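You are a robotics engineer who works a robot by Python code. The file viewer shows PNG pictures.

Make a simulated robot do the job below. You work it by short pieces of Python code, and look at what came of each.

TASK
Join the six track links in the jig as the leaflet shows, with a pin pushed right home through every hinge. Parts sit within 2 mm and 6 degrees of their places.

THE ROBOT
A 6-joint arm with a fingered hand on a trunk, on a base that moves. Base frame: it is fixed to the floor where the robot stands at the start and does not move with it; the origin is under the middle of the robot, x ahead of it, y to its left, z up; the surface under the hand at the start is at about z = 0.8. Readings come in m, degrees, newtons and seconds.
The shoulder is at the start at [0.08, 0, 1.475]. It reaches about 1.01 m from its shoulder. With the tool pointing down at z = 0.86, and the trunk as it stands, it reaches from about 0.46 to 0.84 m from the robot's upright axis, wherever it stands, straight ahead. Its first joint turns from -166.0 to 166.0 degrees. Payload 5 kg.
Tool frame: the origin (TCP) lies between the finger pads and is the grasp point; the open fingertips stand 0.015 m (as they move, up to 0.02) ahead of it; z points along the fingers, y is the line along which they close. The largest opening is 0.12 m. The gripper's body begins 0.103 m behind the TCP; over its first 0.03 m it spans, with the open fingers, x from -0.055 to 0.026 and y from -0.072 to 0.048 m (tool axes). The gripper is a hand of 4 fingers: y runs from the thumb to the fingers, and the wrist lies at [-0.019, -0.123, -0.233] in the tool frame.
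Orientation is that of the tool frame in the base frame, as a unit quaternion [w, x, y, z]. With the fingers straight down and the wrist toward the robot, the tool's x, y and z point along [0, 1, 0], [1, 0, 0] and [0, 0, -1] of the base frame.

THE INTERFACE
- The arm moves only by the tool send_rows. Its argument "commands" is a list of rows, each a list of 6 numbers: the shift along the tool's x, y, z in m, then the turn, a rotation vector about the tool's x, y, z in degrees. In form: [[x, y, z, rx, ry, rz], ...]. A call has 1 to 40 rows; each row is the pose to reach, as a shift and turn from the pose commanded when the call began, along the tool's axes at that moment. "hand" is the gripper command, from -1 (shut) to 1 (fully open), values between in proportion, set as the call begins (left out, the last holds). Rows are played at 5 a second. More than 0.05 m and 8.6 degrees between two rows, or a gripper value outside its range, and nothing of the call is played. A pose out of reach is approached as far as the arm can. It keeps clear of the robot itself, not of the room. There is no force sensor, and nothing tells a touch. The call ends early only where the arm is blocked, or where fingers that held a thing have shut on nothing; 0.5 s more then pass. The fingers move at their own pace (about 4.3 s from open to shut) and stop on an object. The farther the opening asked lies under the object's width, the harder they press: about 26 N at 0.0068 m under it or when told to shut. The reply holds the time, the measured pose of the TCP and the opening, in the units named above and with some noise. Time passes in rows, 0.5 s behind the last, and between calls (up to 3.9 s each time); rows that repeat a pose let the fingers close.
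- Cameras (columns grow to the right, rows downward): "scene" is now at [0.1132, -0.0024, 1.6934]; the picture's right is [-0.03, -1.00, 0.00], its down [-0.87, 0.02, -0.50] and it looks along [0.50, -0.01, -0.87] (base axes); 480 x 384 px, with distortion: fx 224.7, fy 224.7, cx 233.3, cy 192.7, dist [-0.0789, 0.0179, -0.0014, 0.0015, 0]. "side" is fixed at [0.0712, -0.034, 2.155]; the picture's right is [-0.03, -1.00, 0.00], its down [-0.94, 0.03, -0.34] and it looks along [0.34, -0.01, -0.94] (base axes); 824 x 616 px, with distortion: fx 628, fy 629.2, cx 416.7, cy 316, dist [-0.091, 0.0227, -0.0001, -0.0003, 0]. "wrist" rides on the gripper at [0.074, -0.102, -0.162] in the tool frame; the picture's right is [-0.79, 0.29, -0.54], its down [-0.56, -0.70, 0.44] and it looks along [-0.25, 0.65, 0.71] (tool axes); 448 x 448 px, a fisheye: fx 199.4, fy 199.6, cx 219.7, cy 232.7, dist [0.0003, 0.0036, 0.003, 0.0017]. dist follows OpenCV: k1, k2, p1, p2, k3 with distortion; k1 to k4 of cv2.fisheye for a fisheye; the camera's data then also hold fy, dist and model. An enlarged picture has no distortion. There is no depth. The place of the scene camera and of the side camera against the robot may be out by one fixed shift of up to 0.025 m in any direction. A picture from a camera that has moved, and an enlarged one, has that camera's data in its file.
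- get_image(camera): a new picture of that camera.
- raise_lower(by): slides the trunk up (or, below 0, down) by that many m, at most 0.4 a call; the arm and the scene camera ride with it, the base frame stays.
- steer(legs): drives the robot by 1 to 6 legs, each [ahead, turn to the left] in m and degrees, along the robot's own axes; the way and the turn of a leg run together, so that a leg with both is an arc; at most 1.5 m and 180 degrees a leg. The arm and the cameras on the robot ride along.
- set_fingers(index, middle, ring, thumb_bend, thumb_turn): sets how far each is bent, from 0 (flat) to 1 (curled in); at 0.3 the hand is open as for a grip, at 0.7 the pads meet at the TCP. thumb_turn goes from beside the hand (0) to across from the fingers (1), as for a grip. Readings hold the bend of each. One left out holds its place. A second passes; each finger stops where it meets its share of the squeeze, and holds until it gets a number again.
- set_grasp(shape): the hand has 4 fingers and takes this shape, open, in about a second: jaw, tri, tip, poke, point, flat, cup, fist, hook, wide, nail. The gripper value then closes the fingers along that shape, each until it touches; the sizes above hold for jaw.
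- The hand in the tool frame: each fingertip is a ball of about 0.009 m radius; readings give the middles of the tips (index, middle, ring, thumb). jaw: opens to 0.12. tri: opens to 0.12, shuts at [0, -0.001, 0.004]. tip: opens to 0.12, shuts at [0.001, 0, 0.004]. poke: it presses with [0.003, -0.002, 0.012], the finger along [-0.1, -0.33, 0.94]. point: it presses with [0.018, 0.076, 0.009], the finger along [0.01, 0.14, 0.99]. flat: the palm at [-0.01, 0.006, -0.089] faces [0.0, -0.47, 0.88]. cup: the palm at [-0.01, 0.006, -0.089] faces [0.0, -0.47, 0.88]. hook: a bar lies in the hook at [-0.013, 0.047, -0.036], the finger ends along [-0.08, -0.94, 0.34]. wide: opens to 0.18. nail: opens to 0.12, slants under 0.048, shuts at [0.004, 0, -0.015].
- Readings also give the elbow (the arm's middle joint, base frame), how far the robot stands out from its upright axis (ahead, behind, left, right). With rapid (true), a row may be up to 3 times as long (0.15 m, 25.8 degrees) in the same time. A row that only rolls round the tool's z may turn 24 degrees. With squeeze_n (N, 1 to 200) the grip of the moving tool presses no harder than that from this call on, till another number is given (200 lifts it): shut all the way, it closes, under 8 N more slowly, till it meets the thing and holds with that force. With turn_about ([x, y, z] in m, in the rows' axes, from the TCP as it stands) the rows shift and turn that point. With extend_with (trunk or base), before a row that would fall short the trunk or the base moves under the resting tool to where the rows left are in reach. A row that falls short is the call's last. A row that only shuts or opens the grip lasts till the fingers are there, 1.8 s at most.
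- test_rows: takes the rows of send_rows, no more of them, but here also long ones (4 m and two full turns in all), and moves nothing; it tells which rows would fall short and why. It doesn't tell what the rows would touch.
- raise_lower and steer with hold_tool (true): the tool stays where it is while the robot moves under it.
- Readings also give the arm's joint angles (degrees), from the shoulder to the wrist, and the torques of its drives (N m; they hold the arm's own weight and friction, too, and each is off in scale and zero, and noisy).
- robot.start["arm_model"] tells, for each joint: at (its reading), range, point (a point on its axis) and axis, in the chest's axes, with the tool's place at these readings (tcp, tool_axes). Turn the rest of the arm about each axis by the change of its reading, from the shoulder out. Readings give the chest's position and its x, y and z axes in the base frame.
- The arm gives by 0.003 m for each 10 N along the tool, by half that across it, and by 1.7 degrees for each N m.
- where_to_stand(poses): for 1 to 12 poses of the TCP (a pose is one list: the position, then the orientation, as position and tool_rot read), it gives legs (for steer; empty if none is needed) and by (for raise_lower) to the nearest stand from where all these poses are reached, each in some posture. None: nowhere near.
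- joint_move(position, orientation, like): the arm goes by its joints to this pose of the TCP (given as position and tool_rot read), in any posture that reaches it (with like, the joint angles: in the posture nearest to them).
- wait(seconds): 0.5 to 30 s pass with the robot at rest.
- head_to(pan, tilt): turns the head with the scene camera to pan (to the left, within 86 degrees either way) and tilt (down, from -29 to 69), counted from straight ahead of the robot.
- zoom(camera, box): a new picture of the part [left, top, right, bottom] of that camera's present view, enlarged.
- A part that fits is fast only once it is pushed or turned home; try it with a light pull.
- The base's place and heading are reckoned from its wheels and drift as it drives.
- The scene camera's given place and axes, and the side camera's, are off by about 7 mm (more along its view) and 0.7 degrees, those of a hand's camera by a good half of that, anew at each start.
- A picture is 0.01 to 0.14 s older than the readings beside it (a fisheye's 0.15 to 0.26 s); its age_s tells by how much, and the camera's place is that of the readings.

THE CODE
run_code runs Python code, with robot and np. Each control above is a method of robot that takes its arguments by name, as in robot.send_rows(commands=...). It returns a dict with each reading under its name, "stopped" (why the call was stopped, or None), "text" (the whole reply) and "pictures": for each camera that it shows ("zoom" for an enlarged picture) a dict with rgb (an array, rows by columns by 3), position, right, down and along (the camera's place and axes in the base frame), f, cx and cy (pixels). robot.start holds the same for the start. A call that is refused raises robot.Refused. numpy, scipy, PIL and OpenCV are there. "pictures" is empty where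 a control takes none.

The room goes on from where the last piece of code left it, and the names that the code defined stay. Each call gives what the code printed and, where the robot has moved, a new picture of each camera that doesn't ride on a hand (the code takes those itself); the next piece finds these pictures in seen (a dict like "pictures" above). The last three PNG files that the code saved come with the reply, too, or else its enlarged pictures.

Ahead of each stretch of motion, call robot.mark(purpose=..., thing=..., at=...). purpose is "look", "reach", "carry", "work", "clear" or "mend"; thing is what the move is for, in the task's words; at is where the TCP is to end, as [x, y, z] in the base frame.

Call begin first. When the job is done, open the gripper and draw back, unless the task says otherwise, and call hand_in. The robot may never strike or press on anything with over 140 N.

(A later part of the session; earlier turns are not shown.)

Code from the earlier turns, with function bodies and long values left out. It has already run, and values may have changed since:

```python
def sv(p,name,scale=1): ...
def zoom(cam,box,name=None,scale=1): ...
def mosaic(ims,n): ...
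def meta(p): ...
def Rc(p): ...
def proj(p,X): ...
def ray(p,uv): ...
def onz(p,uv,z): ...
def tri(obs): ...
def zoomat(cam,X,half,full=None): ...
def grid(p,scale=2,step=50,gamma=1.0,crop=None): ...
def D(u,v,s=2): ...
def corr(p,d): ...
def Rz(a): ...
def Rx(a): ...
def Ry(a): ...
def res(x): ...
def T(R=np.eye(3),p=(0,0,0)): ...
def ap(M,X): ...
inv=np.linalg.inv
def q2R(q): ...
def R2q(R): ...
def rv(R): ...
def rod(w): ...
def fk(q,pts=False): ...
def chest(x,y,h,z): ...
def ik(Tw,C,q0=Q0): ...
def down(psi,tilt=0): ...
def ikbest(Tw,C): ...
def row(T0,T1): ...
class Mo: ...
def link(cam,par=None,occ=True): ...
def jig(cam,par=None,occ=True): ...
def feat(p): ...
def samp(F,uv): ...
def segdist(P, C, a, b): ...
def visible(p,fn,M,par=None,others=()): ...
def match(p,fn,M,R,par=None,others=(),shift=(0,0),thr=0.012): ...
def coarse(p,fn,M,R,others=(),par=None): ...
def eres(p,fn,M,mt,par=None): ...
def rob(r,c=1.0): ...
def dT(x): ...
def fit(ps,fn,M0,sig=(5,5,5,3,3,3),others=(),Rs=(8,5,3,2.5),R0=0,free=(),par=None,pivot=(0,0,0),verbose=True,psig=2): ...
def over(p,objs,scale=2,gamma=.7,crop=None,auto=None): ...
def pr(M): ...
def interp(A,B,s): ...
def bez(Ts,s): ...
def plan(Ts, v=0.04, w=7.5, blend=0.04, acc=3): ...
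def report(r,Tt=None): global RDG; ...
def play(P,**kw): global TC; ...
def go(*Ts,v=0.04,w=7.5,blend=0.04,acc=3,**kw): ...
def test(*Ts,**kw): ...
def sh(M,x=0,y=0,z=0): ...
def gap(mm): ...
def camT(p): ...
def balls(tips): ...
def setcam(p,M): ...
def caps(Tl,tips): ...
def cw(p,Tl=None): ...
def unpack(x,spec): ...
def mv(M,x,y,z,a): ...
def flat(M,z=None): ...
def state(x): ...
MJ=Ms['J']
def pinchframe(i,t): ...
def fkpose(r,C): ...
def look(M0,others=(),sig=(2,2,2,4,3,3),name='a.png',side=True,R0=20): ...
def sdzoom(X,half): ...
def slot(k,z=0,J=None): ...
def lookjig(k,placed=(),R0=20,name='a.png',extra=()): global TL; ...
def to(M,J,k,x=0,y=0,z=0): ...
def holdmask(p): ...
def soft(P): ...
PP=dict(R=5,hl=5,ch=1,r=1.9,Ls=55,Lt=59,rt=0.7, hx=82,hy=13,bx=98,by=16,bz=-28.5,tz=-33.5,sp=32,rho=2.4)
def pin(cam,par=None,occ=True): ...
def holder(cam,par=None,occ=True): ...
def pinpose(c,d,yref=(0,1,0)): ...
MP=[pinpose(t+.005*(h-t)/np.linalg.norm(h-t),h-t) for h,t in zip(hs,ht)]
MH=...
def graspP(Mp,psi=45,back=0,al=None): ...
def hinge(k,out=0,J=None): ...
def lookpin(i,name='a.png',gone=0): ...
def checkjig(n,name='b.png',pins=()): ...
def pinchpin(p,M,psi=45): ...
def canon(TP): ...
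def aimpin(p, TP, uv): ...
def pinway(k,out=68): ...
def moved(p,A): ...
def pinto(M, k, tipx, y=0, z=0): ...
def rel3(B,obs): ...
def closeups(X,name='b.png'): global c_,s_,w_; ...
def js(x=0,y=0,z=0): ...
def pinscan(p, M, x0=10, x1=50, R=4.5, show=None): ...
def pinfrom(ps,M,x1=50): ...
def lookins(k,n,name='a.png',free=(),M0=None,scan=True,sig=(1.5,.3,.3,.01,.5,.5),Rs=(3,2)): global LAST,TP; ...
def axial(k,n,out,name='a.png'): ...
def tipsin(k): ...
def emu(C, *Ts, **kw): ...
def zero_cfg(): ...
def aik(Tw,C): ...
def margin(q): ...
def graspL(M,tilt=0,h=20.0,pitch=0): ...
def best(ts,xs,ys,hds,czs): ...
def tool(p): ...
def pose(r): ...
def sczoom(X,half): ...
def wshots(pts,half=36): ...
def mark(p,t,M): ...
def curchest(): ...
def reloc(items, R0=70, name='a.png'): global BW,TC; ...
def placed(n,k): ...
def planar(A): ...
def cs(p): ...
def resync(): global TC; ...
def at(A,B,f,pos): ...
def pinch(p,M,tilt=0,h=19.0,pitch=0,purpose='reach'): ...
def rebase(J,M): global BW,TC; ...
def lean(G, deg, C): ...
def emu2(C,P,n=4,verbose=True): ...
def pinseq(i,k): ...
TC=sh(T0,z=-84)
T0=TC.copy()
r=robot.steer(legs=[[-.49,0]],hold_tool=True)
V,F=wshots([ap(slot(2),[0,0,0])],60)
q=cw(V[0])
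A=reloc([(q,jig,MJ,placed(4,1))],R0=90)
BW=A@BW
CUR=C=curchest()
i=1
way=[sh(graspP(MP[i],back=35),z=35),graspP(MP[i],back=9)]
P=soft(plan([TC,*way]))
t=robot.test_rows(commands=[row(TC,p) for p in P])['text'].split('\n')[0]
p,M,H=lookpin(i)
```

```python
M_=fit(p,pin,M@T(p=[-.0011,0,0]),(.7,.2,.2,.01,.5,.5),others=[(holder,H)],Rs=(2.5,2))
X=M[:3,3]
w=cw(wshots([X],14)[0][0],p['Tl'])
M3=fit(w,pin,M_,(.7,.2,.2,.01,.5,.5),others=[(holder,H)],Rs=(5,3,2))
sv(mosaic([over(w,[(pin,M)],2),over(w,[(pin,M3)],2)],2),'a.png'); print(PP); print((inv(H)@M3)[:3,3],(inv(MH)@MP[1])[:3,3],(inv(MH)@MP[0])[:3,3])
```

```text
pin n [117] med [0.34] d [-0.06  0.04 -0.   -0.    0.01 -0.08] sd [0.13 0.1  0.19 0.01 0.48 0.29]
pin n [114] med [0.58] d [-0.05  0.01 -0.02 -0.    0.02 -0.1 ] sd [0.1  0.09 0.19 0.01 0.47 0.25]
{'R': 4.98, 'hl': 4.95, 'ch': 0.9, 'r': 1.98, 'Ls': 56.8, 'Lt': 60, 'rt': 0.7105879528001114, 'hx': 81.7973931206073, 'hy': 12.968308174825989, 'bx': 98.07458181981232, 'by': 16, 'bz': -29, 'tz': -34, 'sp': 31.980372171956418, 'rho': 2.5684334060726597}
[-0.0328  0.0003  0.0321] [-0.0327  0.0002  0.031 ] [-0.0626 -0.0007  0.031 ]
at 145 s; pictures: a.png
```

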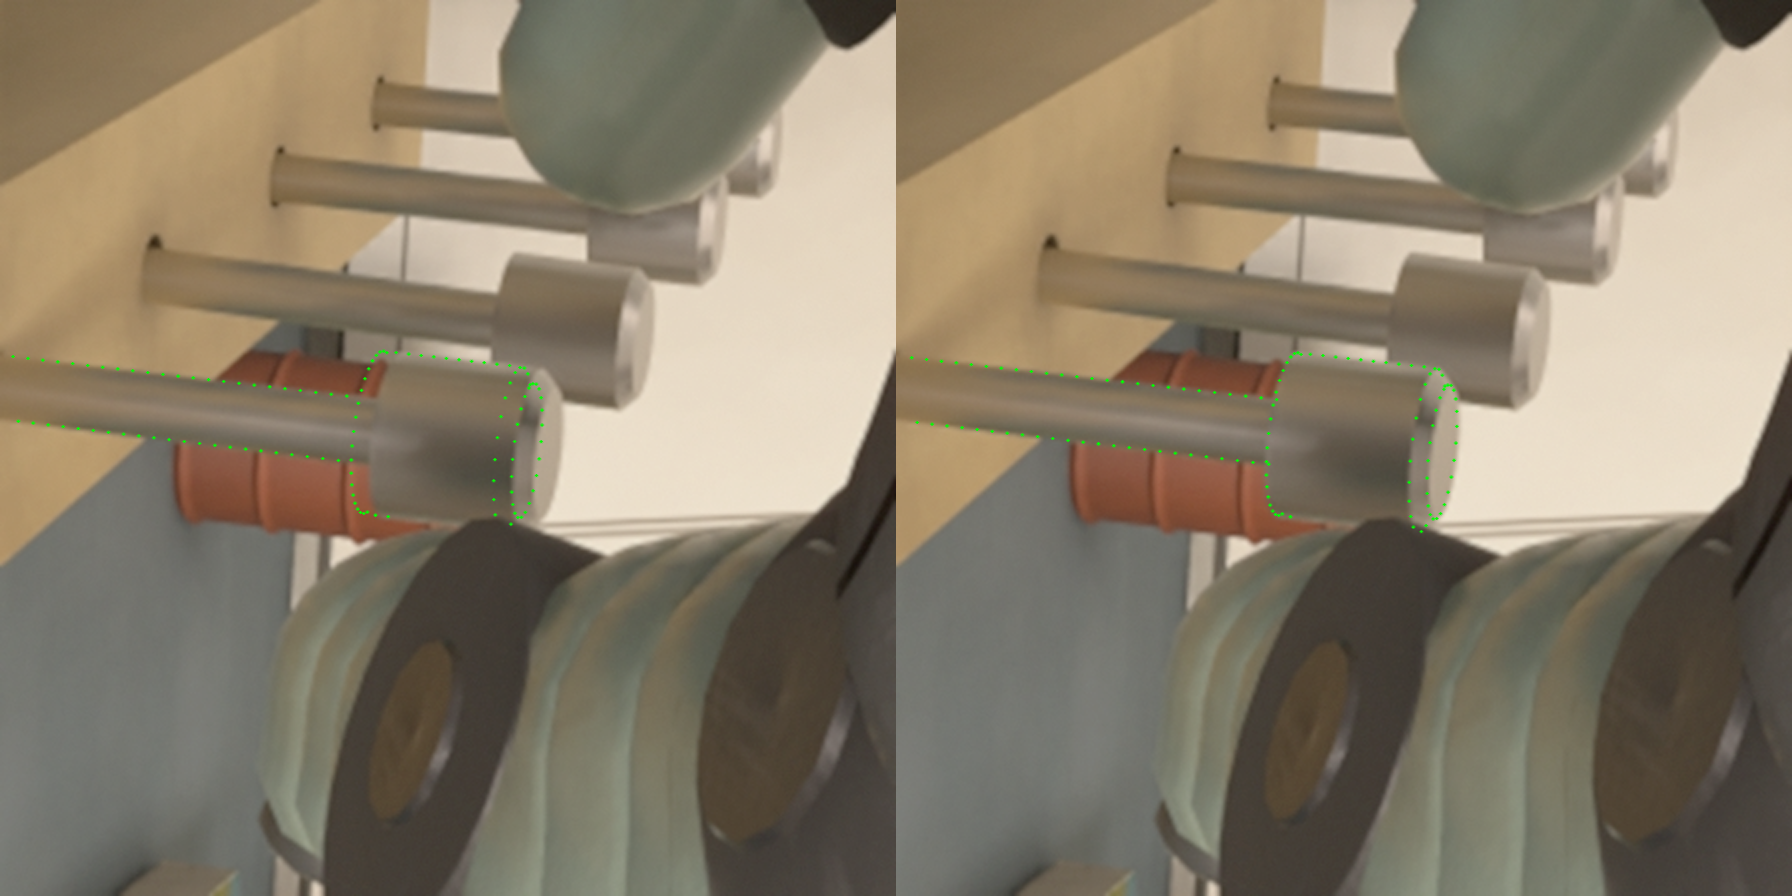

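```python
MP=[m@T(p=[-.0011,0,0]) for m in MP]
M=M3
pinchpin(p,M)
p,M,H=lookpin(1)
w=cw(wshots([M[:3,3]+[0,0,-.01]],20)[0][0],p['Tl'])
M=fit([p,w],pin,M,(.7,.5,.5,.01,1,1),others=[(holder,H)],Rs=(6,4,3,2),pivot=(35,0,0))
sv(mosaic([over(w,[(pin,M)],2),over(w,[],2)],2),'b.png')
TP=canon(inv(p['Tl'])@M); print(TP[:3,3]*1000,TP[:3,0])
```

```text
t 145.8 pos [ 0.5338 -0.2358  0.8687] gap 0.0256 q [86.1, 27.8, 0.0, 51.9, 58.0, -35.1, -128.3]
  err mm [2.  0.8 0.2] deg [-0.    0.3  -0.05] chest z 1.4608
t 147.7 pos [ 0.5338 -0.2356  0.8688] gap 0.0061 q [86.1, 27.8, 0.0, 51.9, 58.0, -35.1, -128.3]
  err mm [2.  1.  0.3] deg [-0.    0.3  -0.05] chest z 1.4608
[[0.0033, 0.0117, 0.0048], [-0.0106, -0.0049, -0.0649], [-0.0331, -0.0069, -0.0743], [0.0004, -0.0116, 0.003]] [0.68, 0.98, 1.0, 0.68, 1.0] [0.02, 23.47, 0.66, 10.65, 1.2, 0.5, 0.19]
tool p [ 525.46 -260.08  867.24] rpy [171.41  50.41 128.15]
holder n [248, 257] med [0.18, 0.23] d [ 1.16 -0.77 -1.4  -0.19 -0.11  0.15] sd [0.29 0.09 0.12 0.1  0.07 0.05]
p [ 560.05 -261.7   832.11] rpy [-0.22 -0.12  1.59]
pin n [56] med [0.85] d [-0.04  0.4   0.1   0.   -0.06  0.31] sd [0.24 0.2  0.29 0.01 0.68 0.48]
head in pinch frame [-0.55  0.2  -0.42] [0.769  0.0101 0.6391]
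pin n [61, 59] med [0.37, 0.4] d [-0.19 -0.26 -0.12  0.    0.49 -1.99] sd [0.24 0.15 0.48 0.01 0.93 0.41]
[1.0014 0.5753 3.4518] [ 0.7502 -0.1153  0.6511]
at 148 s; pictures: scene, side, a.png, b.png
```

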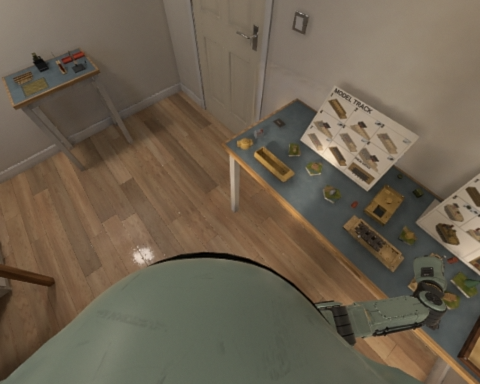

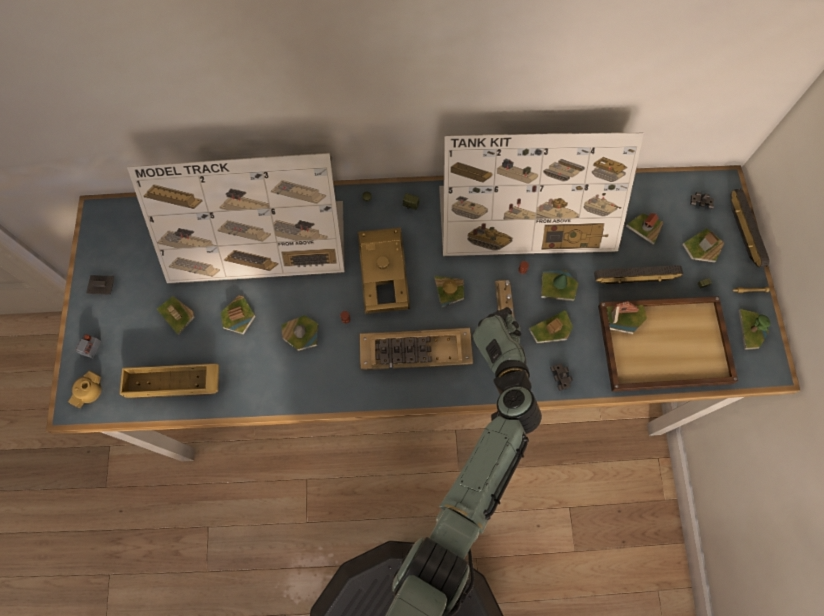

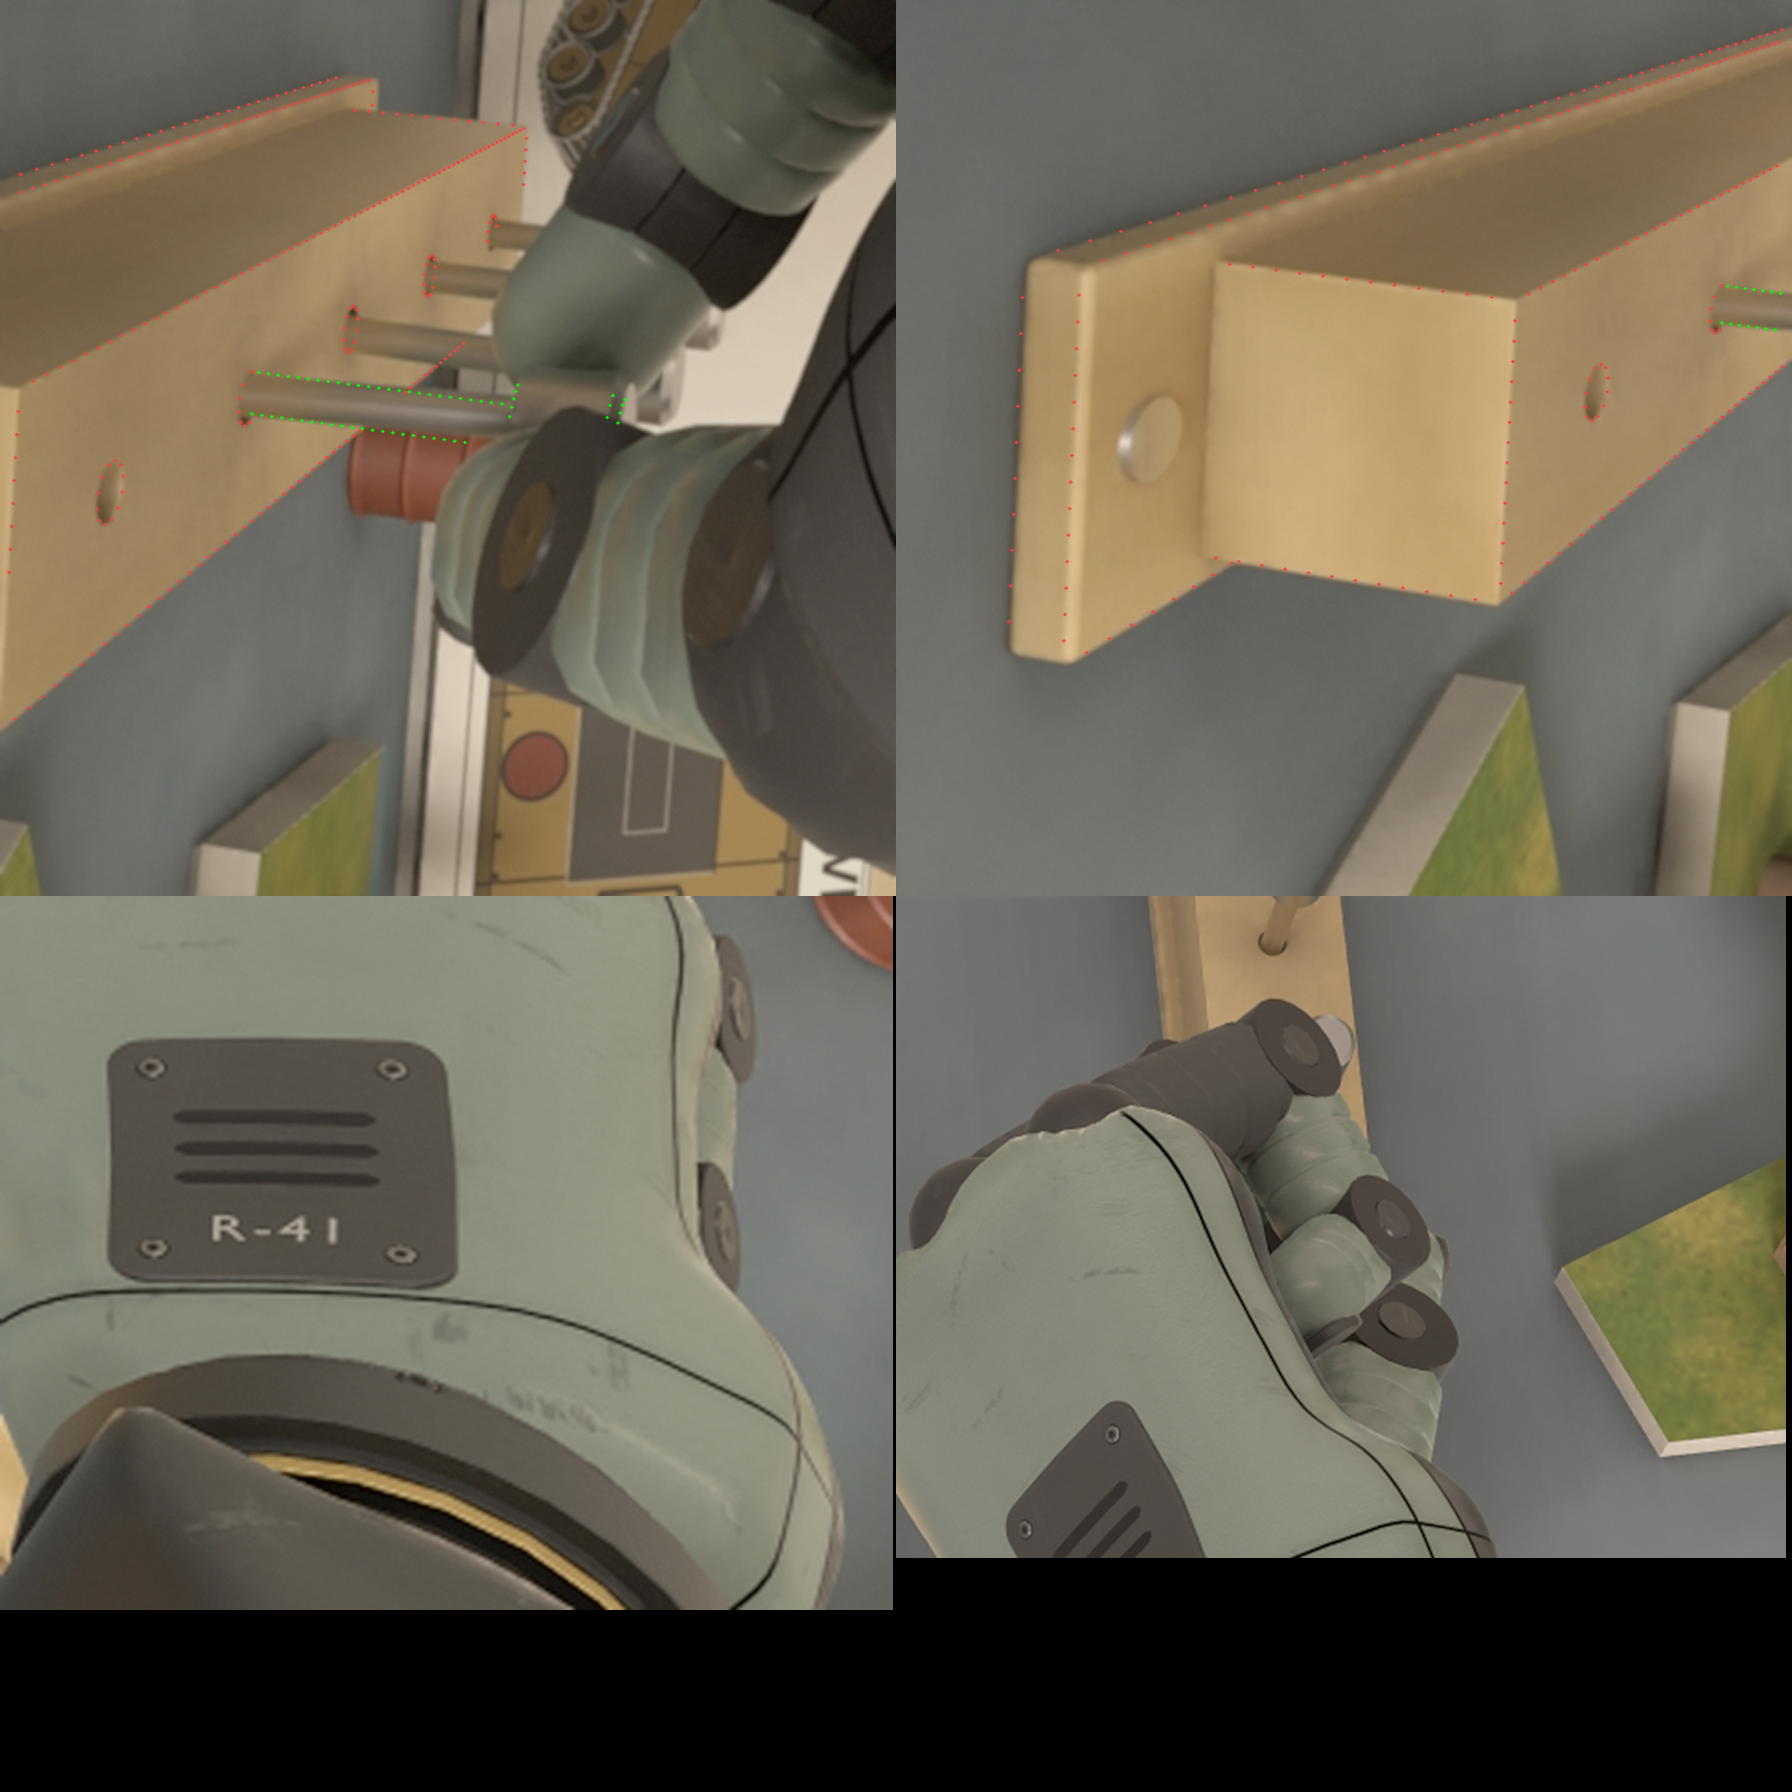

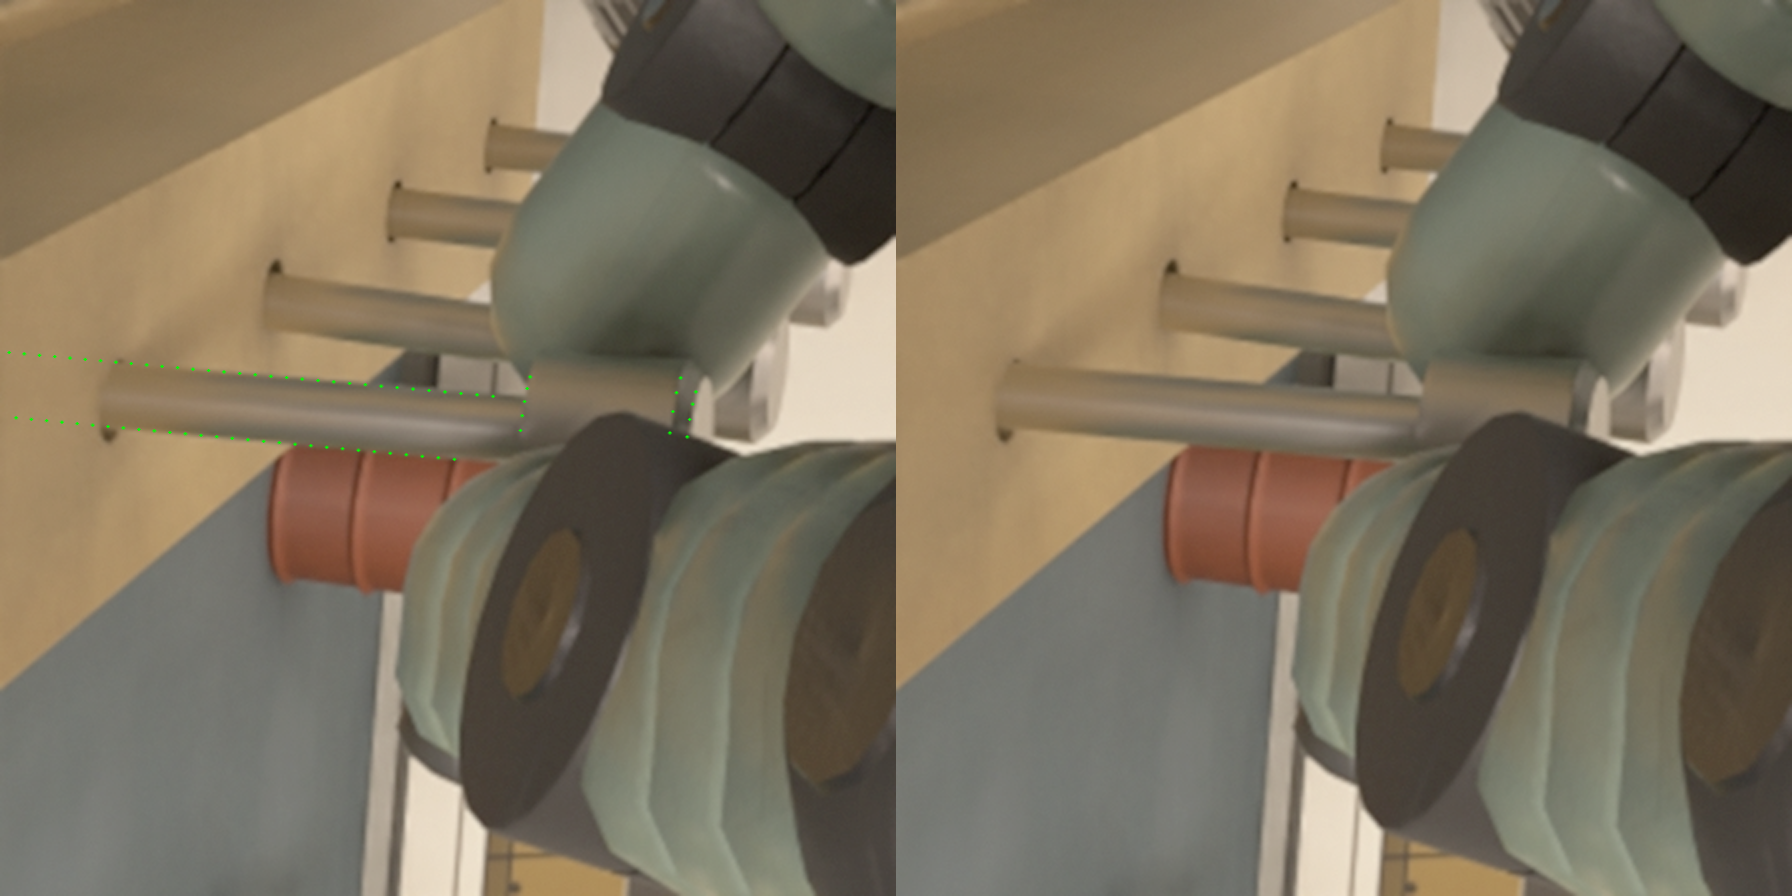

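```python
def carrypin(M,k,run=True):
    global TC
    d=-M[:3,0]; d=d+[0,0,1]; d/=np.linalg.norm(d); T0=TC.copy()
    lift=[sh(T0,*(d*z)) for z in (4,11,21,33)]; U=sh(T0,*(d*56))
    TC=sh(T0,*(d*48)); way=pinway(k); TC=T0
    P=lift+[sh(T0,*(d*45))]+plan([sh(T0,*(d*45)),U,*way],blend=.06,acc=2); P=soft(P)
    print(len(P),[round(margin(aik(p,C))) for p in P])
    t=robot.test_rows(commands=[row(TC,p) for p in P])['text'].split('\n')[0]; print(t); assert t.startswith('every')
    if run:
        mark('carry','pin',way[-1]); r=play(P); print(r['fingertips'])
carrypin(M,1)
M=lookins(1,4)
```

```text
tip [ 524. -258.  855.] cam [ 325. -205.  951.]
tip [ 512. -233.  863.] cam [ 316. -165.  956.]
tip [ 498. -204.  874.] cam [ 309. -119.  967.]
tip [ 486. -177.  886.] cam [306. -77. 982.]
tip [ 477. -148.  891.] cam [308. -36. 993.]
tip [ 470. -120.  887.] cam [313.   1. 999.]
tip [463. -94. 884.] cam [ 319.   32. 1006.]
tip [455. -71. 880.] cam [ 323.   56. 1016.]
tip [445. -50. 876.] cam [ 325.   73. 1025.]
tip [434. -33. 870.] cam [ 324.   83. 1032.]
tip [439. -26. 846.] cam [ 334.   80. 1018.]
28 [16, 17, 18, 20, 21, 23, 24, 22, 19, 16, 14, 12, 9, 8, 6, 5, 4, 3, 2, 2, 1, 1, 1, 1, 2, 3, 4, 5]
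every row is in reach
t 153.9 pos [ 0.3794 -0.0065  0.8402] gap 0.0035 q [45.9, 1.4, 0.0, 86.9, -49.5, -67.3, 129.1]
  err mm [-0.1  0.   0. ] deg [-0.17  0.06 -0.03] chest z 1.4608
[[0.0033, 0.0117, 0.0048], [-0.0109, -0.0023, -0.0701], [-0.0328, -0.0049, -0.0765], [0.0004, -0.0116, 0.003]]
jig n [62, 159] med [0.22, 0.3] d [-1.88 -0.41 -0.03  0.04  0.05 -0.08] sd [0.27 0.12 0.36 0.13 0.13 0.11]
pin n [94, 158] med [0.78, 0.81] d [-0.11 -0.05 -0.08  0.    0.19  0.01] sd [0.13 0.13 0.22 0.01 0.3  0.21]
bore [0.17 0.26 0.03] link p [ 0.17  0.25 -0.02] rpy [-0.12  0.05  0.  ]
tip [-11.92   2.77  -0.16] head face [-66.88   1.44   1.2 ] | in tool [1.93 0.22 2.19] [ 0.732  -0.14    0.6668] | tool-cmd [ 1.18  1.   -0.25]
at 154 s; pictures: scene, side, a.png
```

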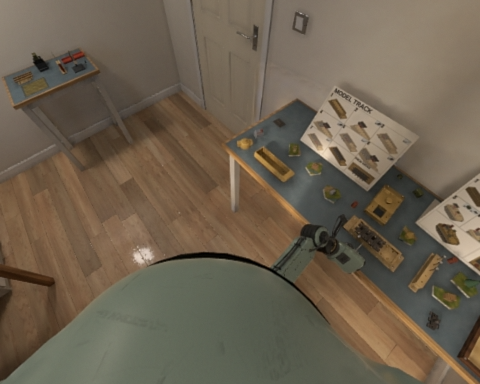

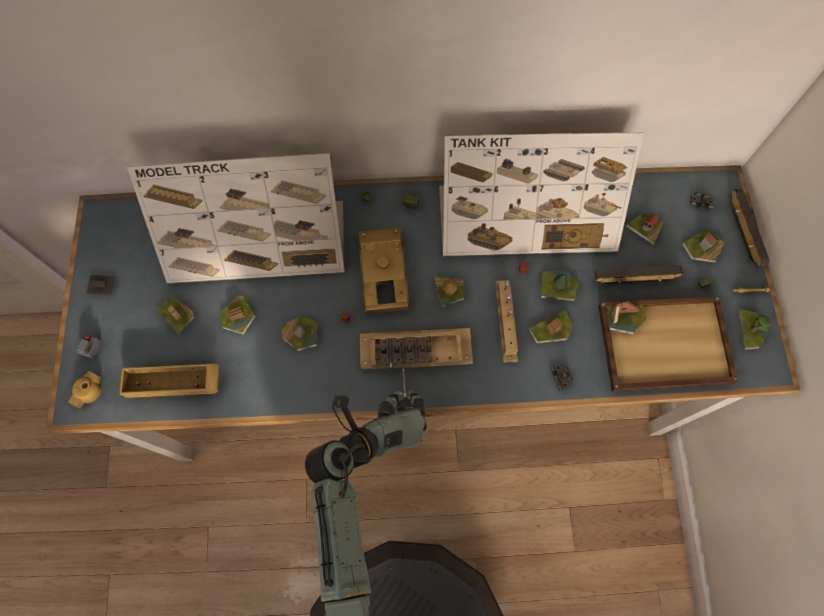

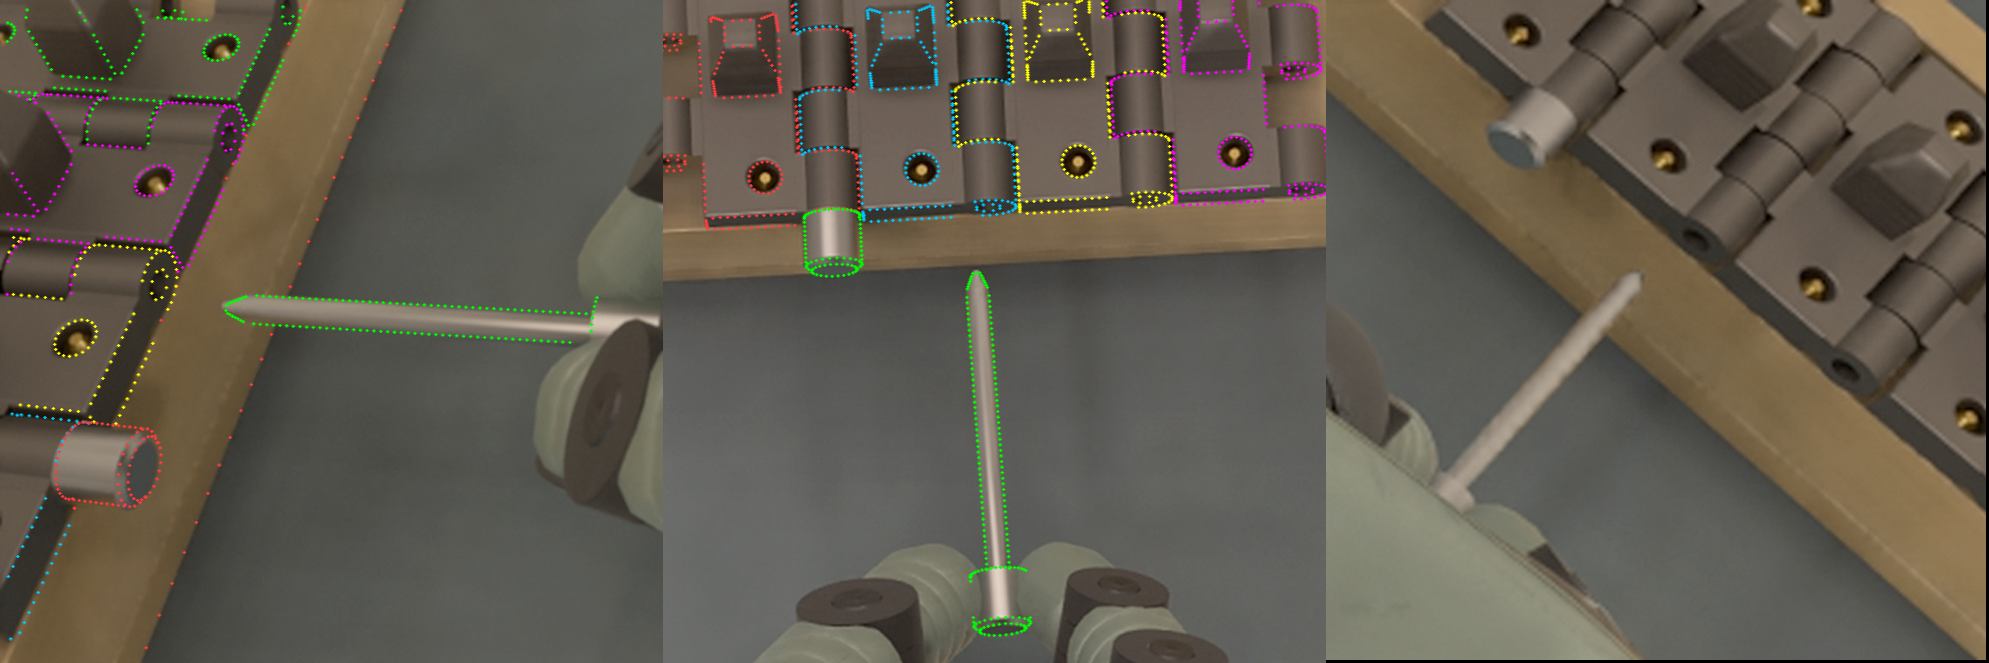

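```python
k=1
G=pinto(M,k,-1.8,.2,0); mark('work','pin',pinto(M,k,55))
r=play([interp(TC,G,.35),interp(TC,G,.7),interp(TC,G,.95),G]); print(r['fingertips'])
M=lookins(k,4); closeups(hinge(k,-5)[:3,3])
```

```text
t 154.9 pos [ 0.3906 -0.0073  0.8398] gap 0.0035 q [45.7, 3.1, 0.0, 84.3, -50.6, -67.1, 132.1]
  err mm [ 1.  -0.4  1. ] deg [ 0.07  0.18 -0.24] chest z 1.4608
[[0.0033, 0.0117, 0.0048], [-0.0109, -0.0023, -0.0701], [-0.0328, -0.0049, -0.0765], [0.0004, -0.0116, 0.003]]
jig n [59, 147] med [0.35, 0.24] d [-0.15 -0.39 -0.46  0.    0.08 -0.03] sd [0.25 0.12 0.35 0.13 0.13 0.11]
pin n [114, 136] med [0.61, 0.89] d [-0.14  0.33 -0.04  0.   -0.19 -0.12] sd [0.15 0.14 0.21 0.01 0.31 0.21]
bore [0.16 0.26 0.12] link p [0.16 0.24 0.04] rpy [-0.16  0.09 -0.02]
tip [-2.71  0.55  0.54] head face [-57.71   1.27   0.84] | in tool [ 2.17 -0.69  1.55] [ 0.7313 -0.1288  0.6698] | tool-cmd [0.42 1.16 0.02]
at 155 s; pictures: scene, side, a.png, b.png
```

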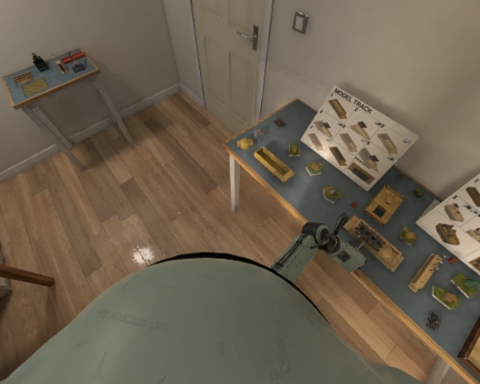

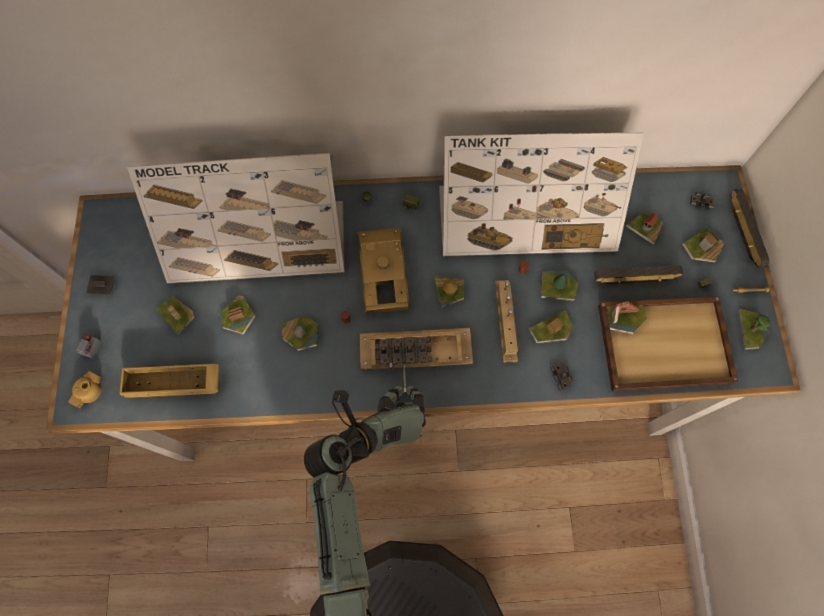

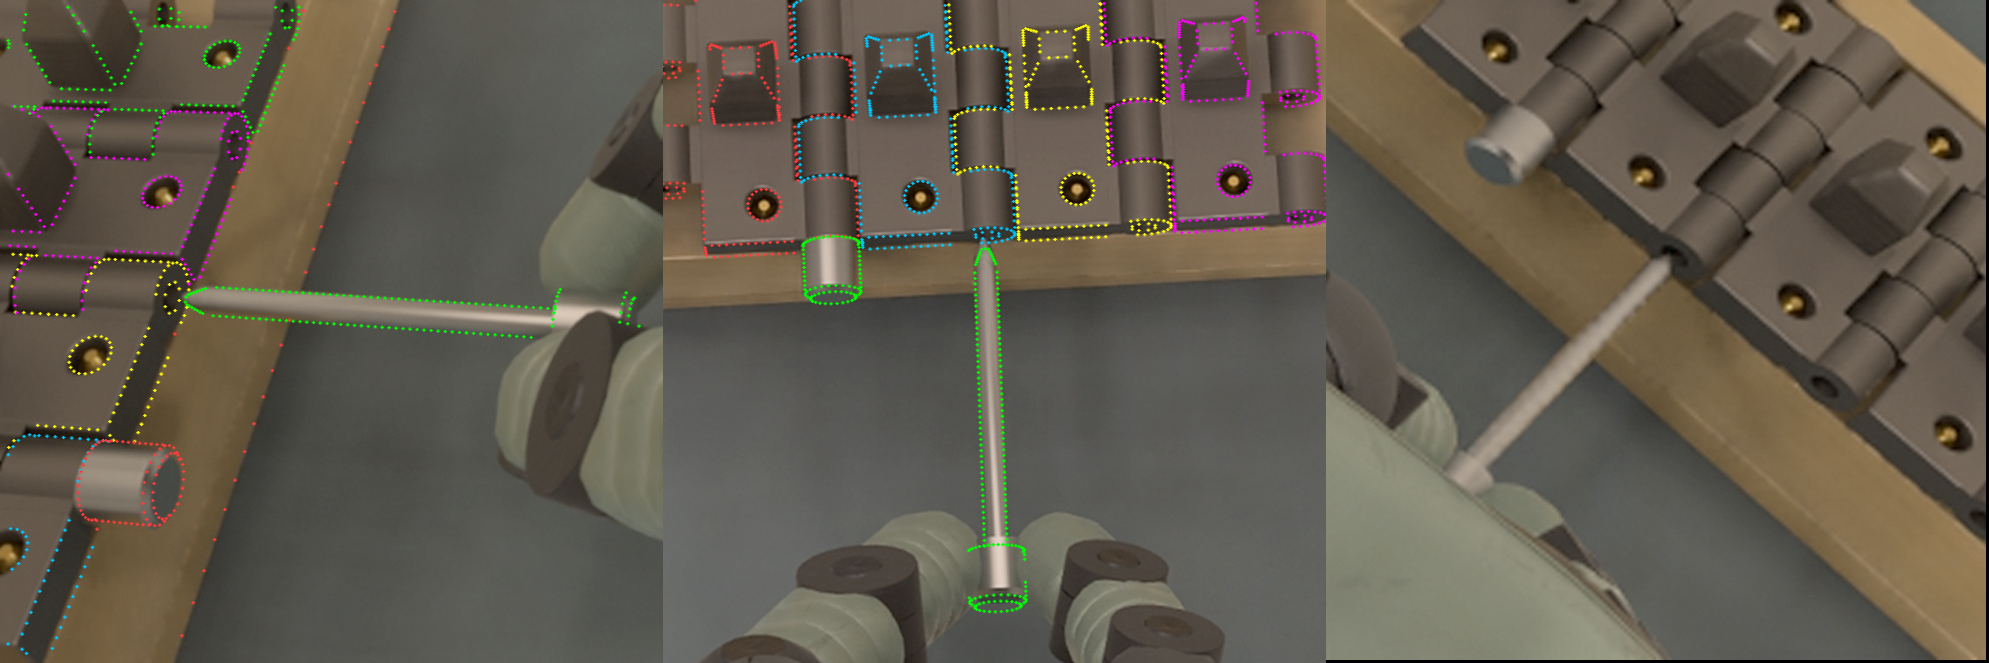

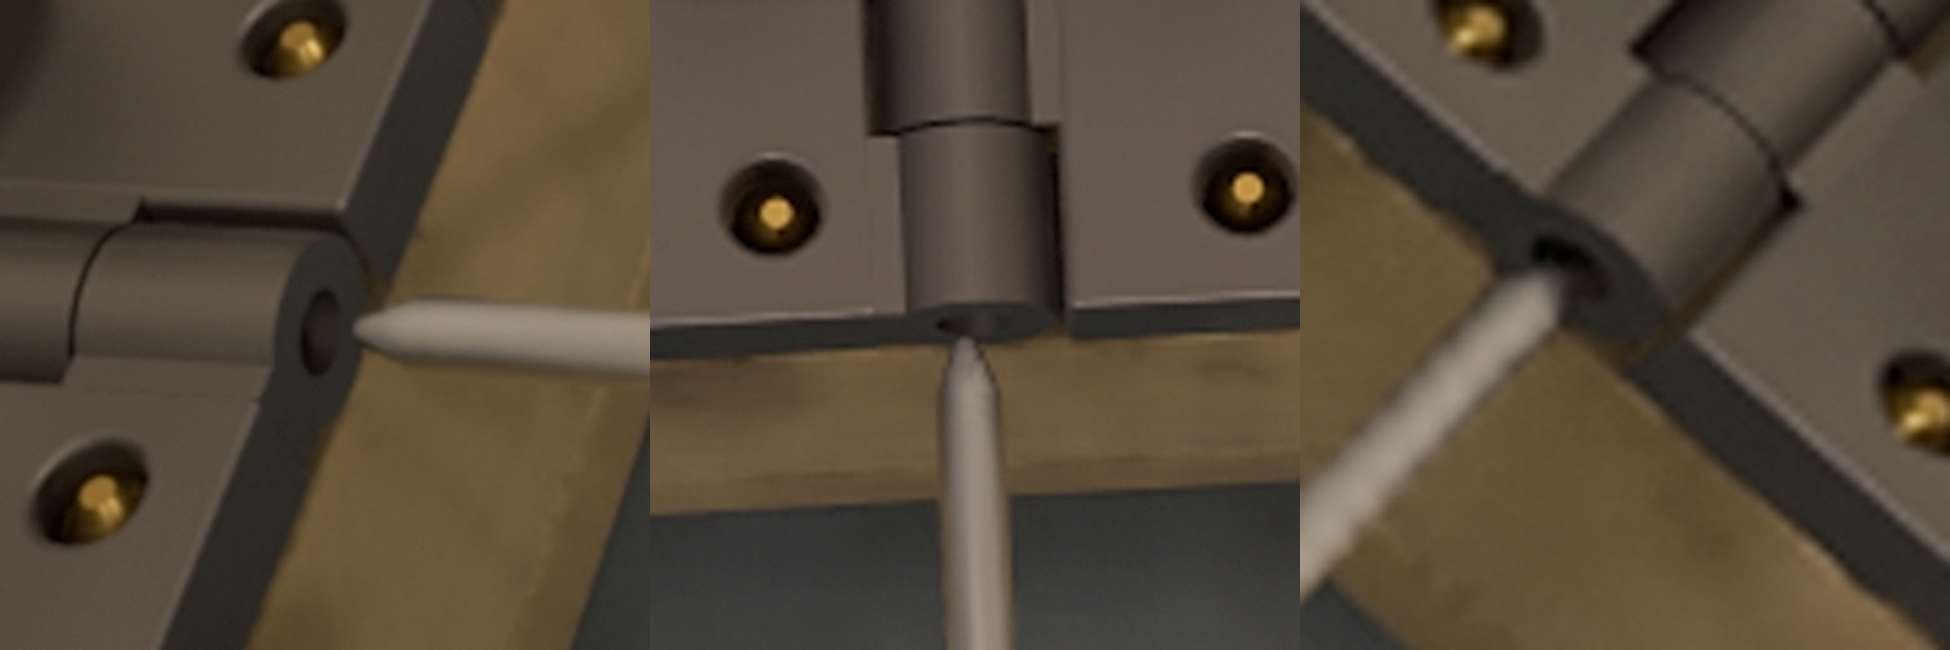

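```python
r=play([js(2,-.3,-.4),js(4.5,-.35,-.5),js(5.3,-.4,-.5)]); print(r['fingertips'])
M=lookins(k,4); closeups(hinge(k,-5)[:3,3]); print(tipsin(k))
```

```text
t 155.8 pos [ 0.3946 -0.0067  0.84  ] gap 0.0035 q [45.8, 3.8, 0.0, 83.4, -50.6, -66.9, 132.1]
  err mm [-0.3  0.4  1.7] deg [ 0.07  0.18 -0.24] chest z 1.4608
[[0.0033, 0.0117, 0.0048], [-0.0109, -0.0023, -0.0701], [-0.0328, -0.0049, -0.0765], [0.0004, -0.0116, 0.003]]
jig n [25, 117] med [0.19, 0.29] d [ 0.03 -1.61  1.42 -0.01  0.02  0.07] sd [0.31 0.13 0.38 0.14 0.14 0.12]
pin n [87, 115] med [0.62, 0.92] d [ 0.02  0.01 -0.19  0.    0.23  0.13] sd [0.3  0.14 0.21 0.01 0.36 0.24]
bore [0.15 0.24 0.11] link p [0.15 0.22 0.02] rpy [-0.17  0.1  -0.01]
tip [ 3.23  0.9  -0.11] head face [-51.69   0.22  -3.15] | in tool [0.75 0.82 3.73] [ 0.7677 -0.1542  0.622 ] | tool-cmd [ 0.94  1.91 -1.19]
[[-55.6, -11.0, -2.7], [-55.7, 12.6, -2.9]]
at 156 s; pictures: scene, side, a.png, b.png
```

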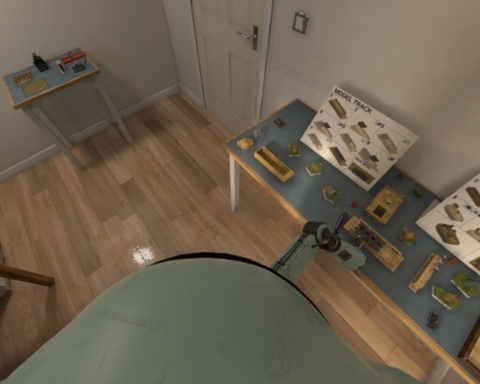

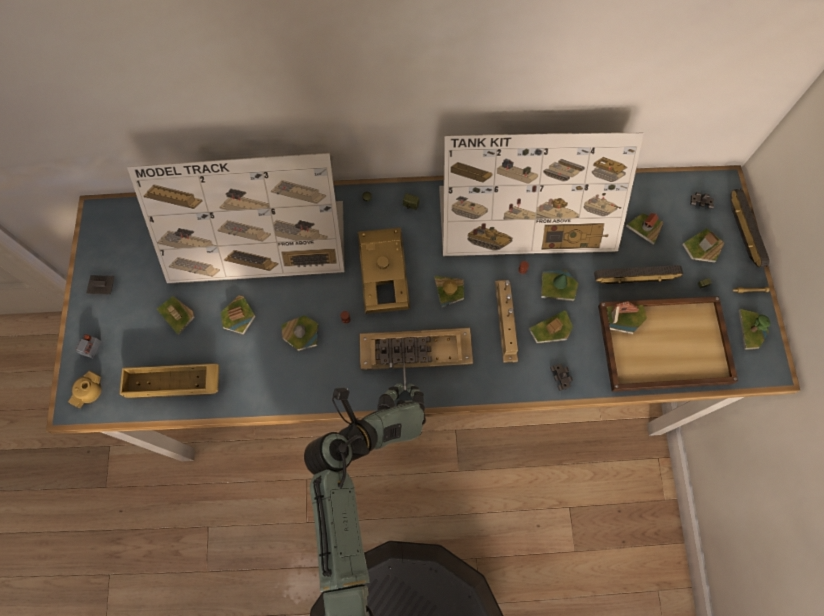

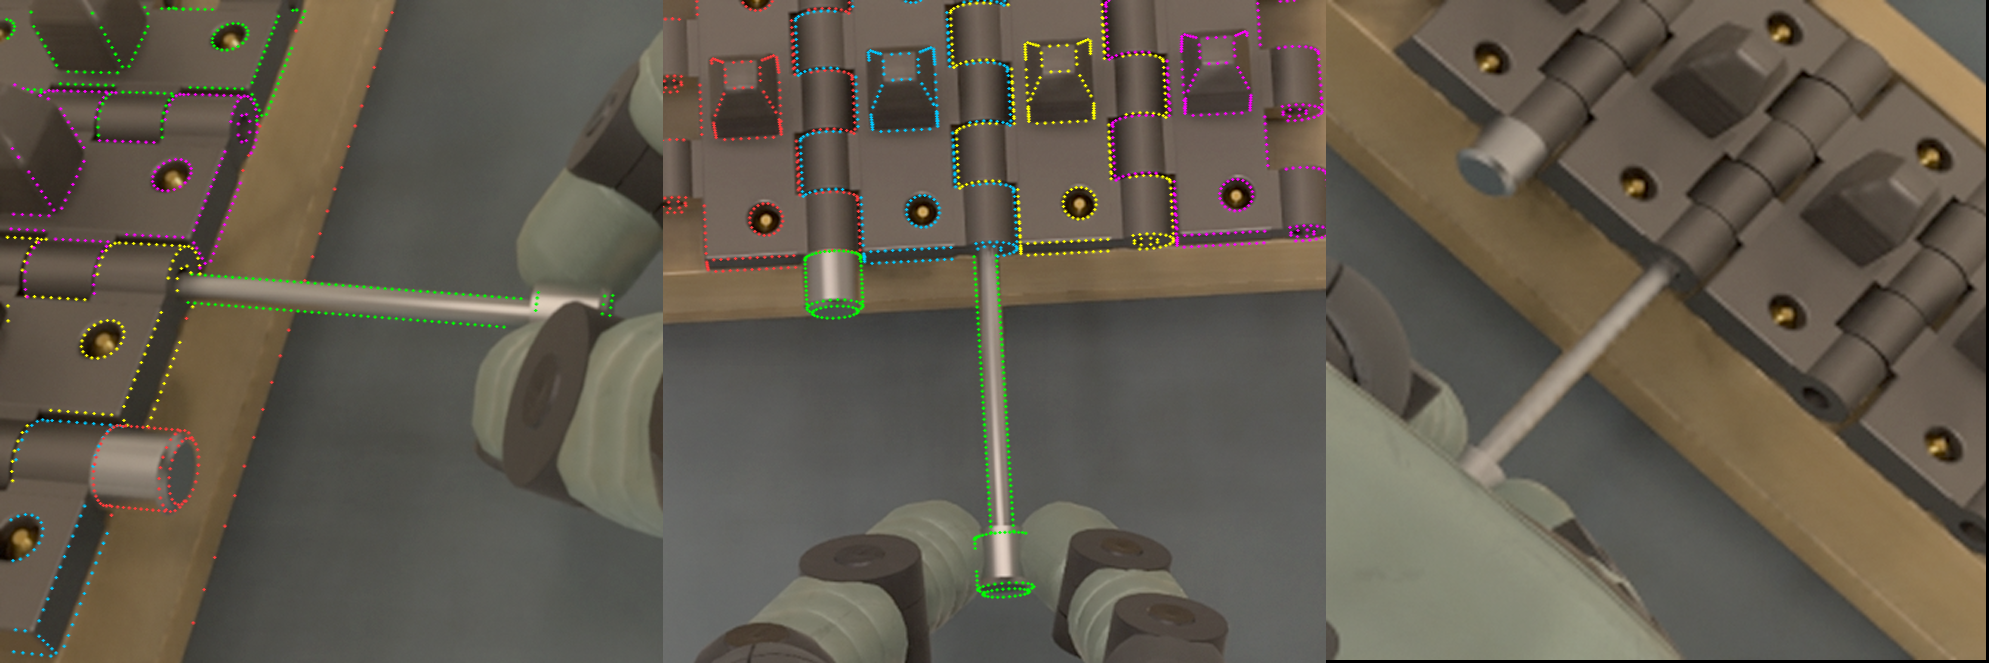

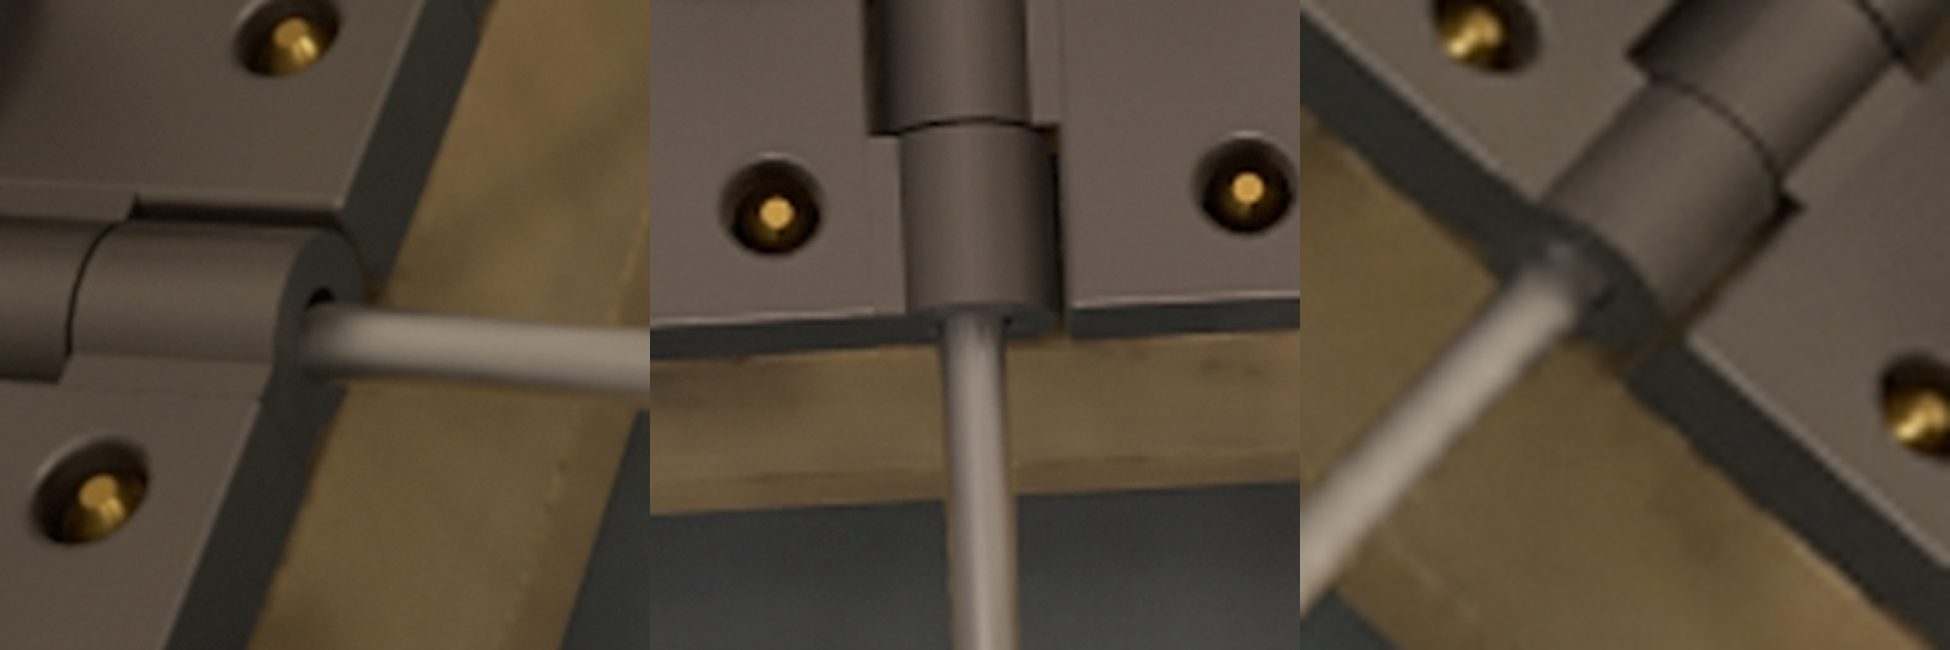

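```python
r=play([js(2.5,-.3,1.0),js(5.5,-.5,1.5),js(8.5,-.5,1.5),js(12,-.5,1.5),js(15,-.5,1.5),js(16,-.5,1.5)]); print(r['fingertips'],r['joint torques'])
M=lookins(k,4); print(tipsin(k))
```

```text
t 157.5 pos [ 0.4116 -0.0066  0.8406] gap 0.0052 q [46.2, 6.0, 0.0, 80.9, -50.6, -66.4, 132.1]
  err mm [0.7 0.1 0.8] deg [ 0.07  0.18 -0.24] chest z 1.4608
[[0.0033, 0.0098, 0.0047], [-0.0109, -0.0023, -0.0701], [-0.0328, -0.0049, -0.0765], [0.0012, -0.0128, 0.0028]] [-0.52, 14.83, 0.59, 9.85, -1.66, 0.31, 0.07]
jig n [58, 128] med [0.33, 0.31] d [-0.36 -0.21 -0.93 -0.01  0.11  0.01] sd [0.2  0.12 0.33 0.14 0.13 0.1 ]
pin n [70, 110] med [0.39, 0.64] d [-0.38  0.14 -0.04 -0.   -0.02  0.09] sd [0.16 0.14 0.21 0.01 0.41 0.32]
bore [ 0.26 -0.25  0.12] link p [ 0.13 -0.01  0.02] rpy [-0.04  0.18  0.49]
tip [19.05 -1.27 -1.88] head face [-35.86   0.23   0.86] | in tool [ 2.06 -0.92  1.6 ] [ 0.7025 -0.1122  0.7028] | tool-cmd [ 0.99  0.87 -0.64]
[[-39.4, -10.6, -0.5], [-39.0, 12.1, -0.2]]
at 157 s; pictures: scene, side, a.png
```

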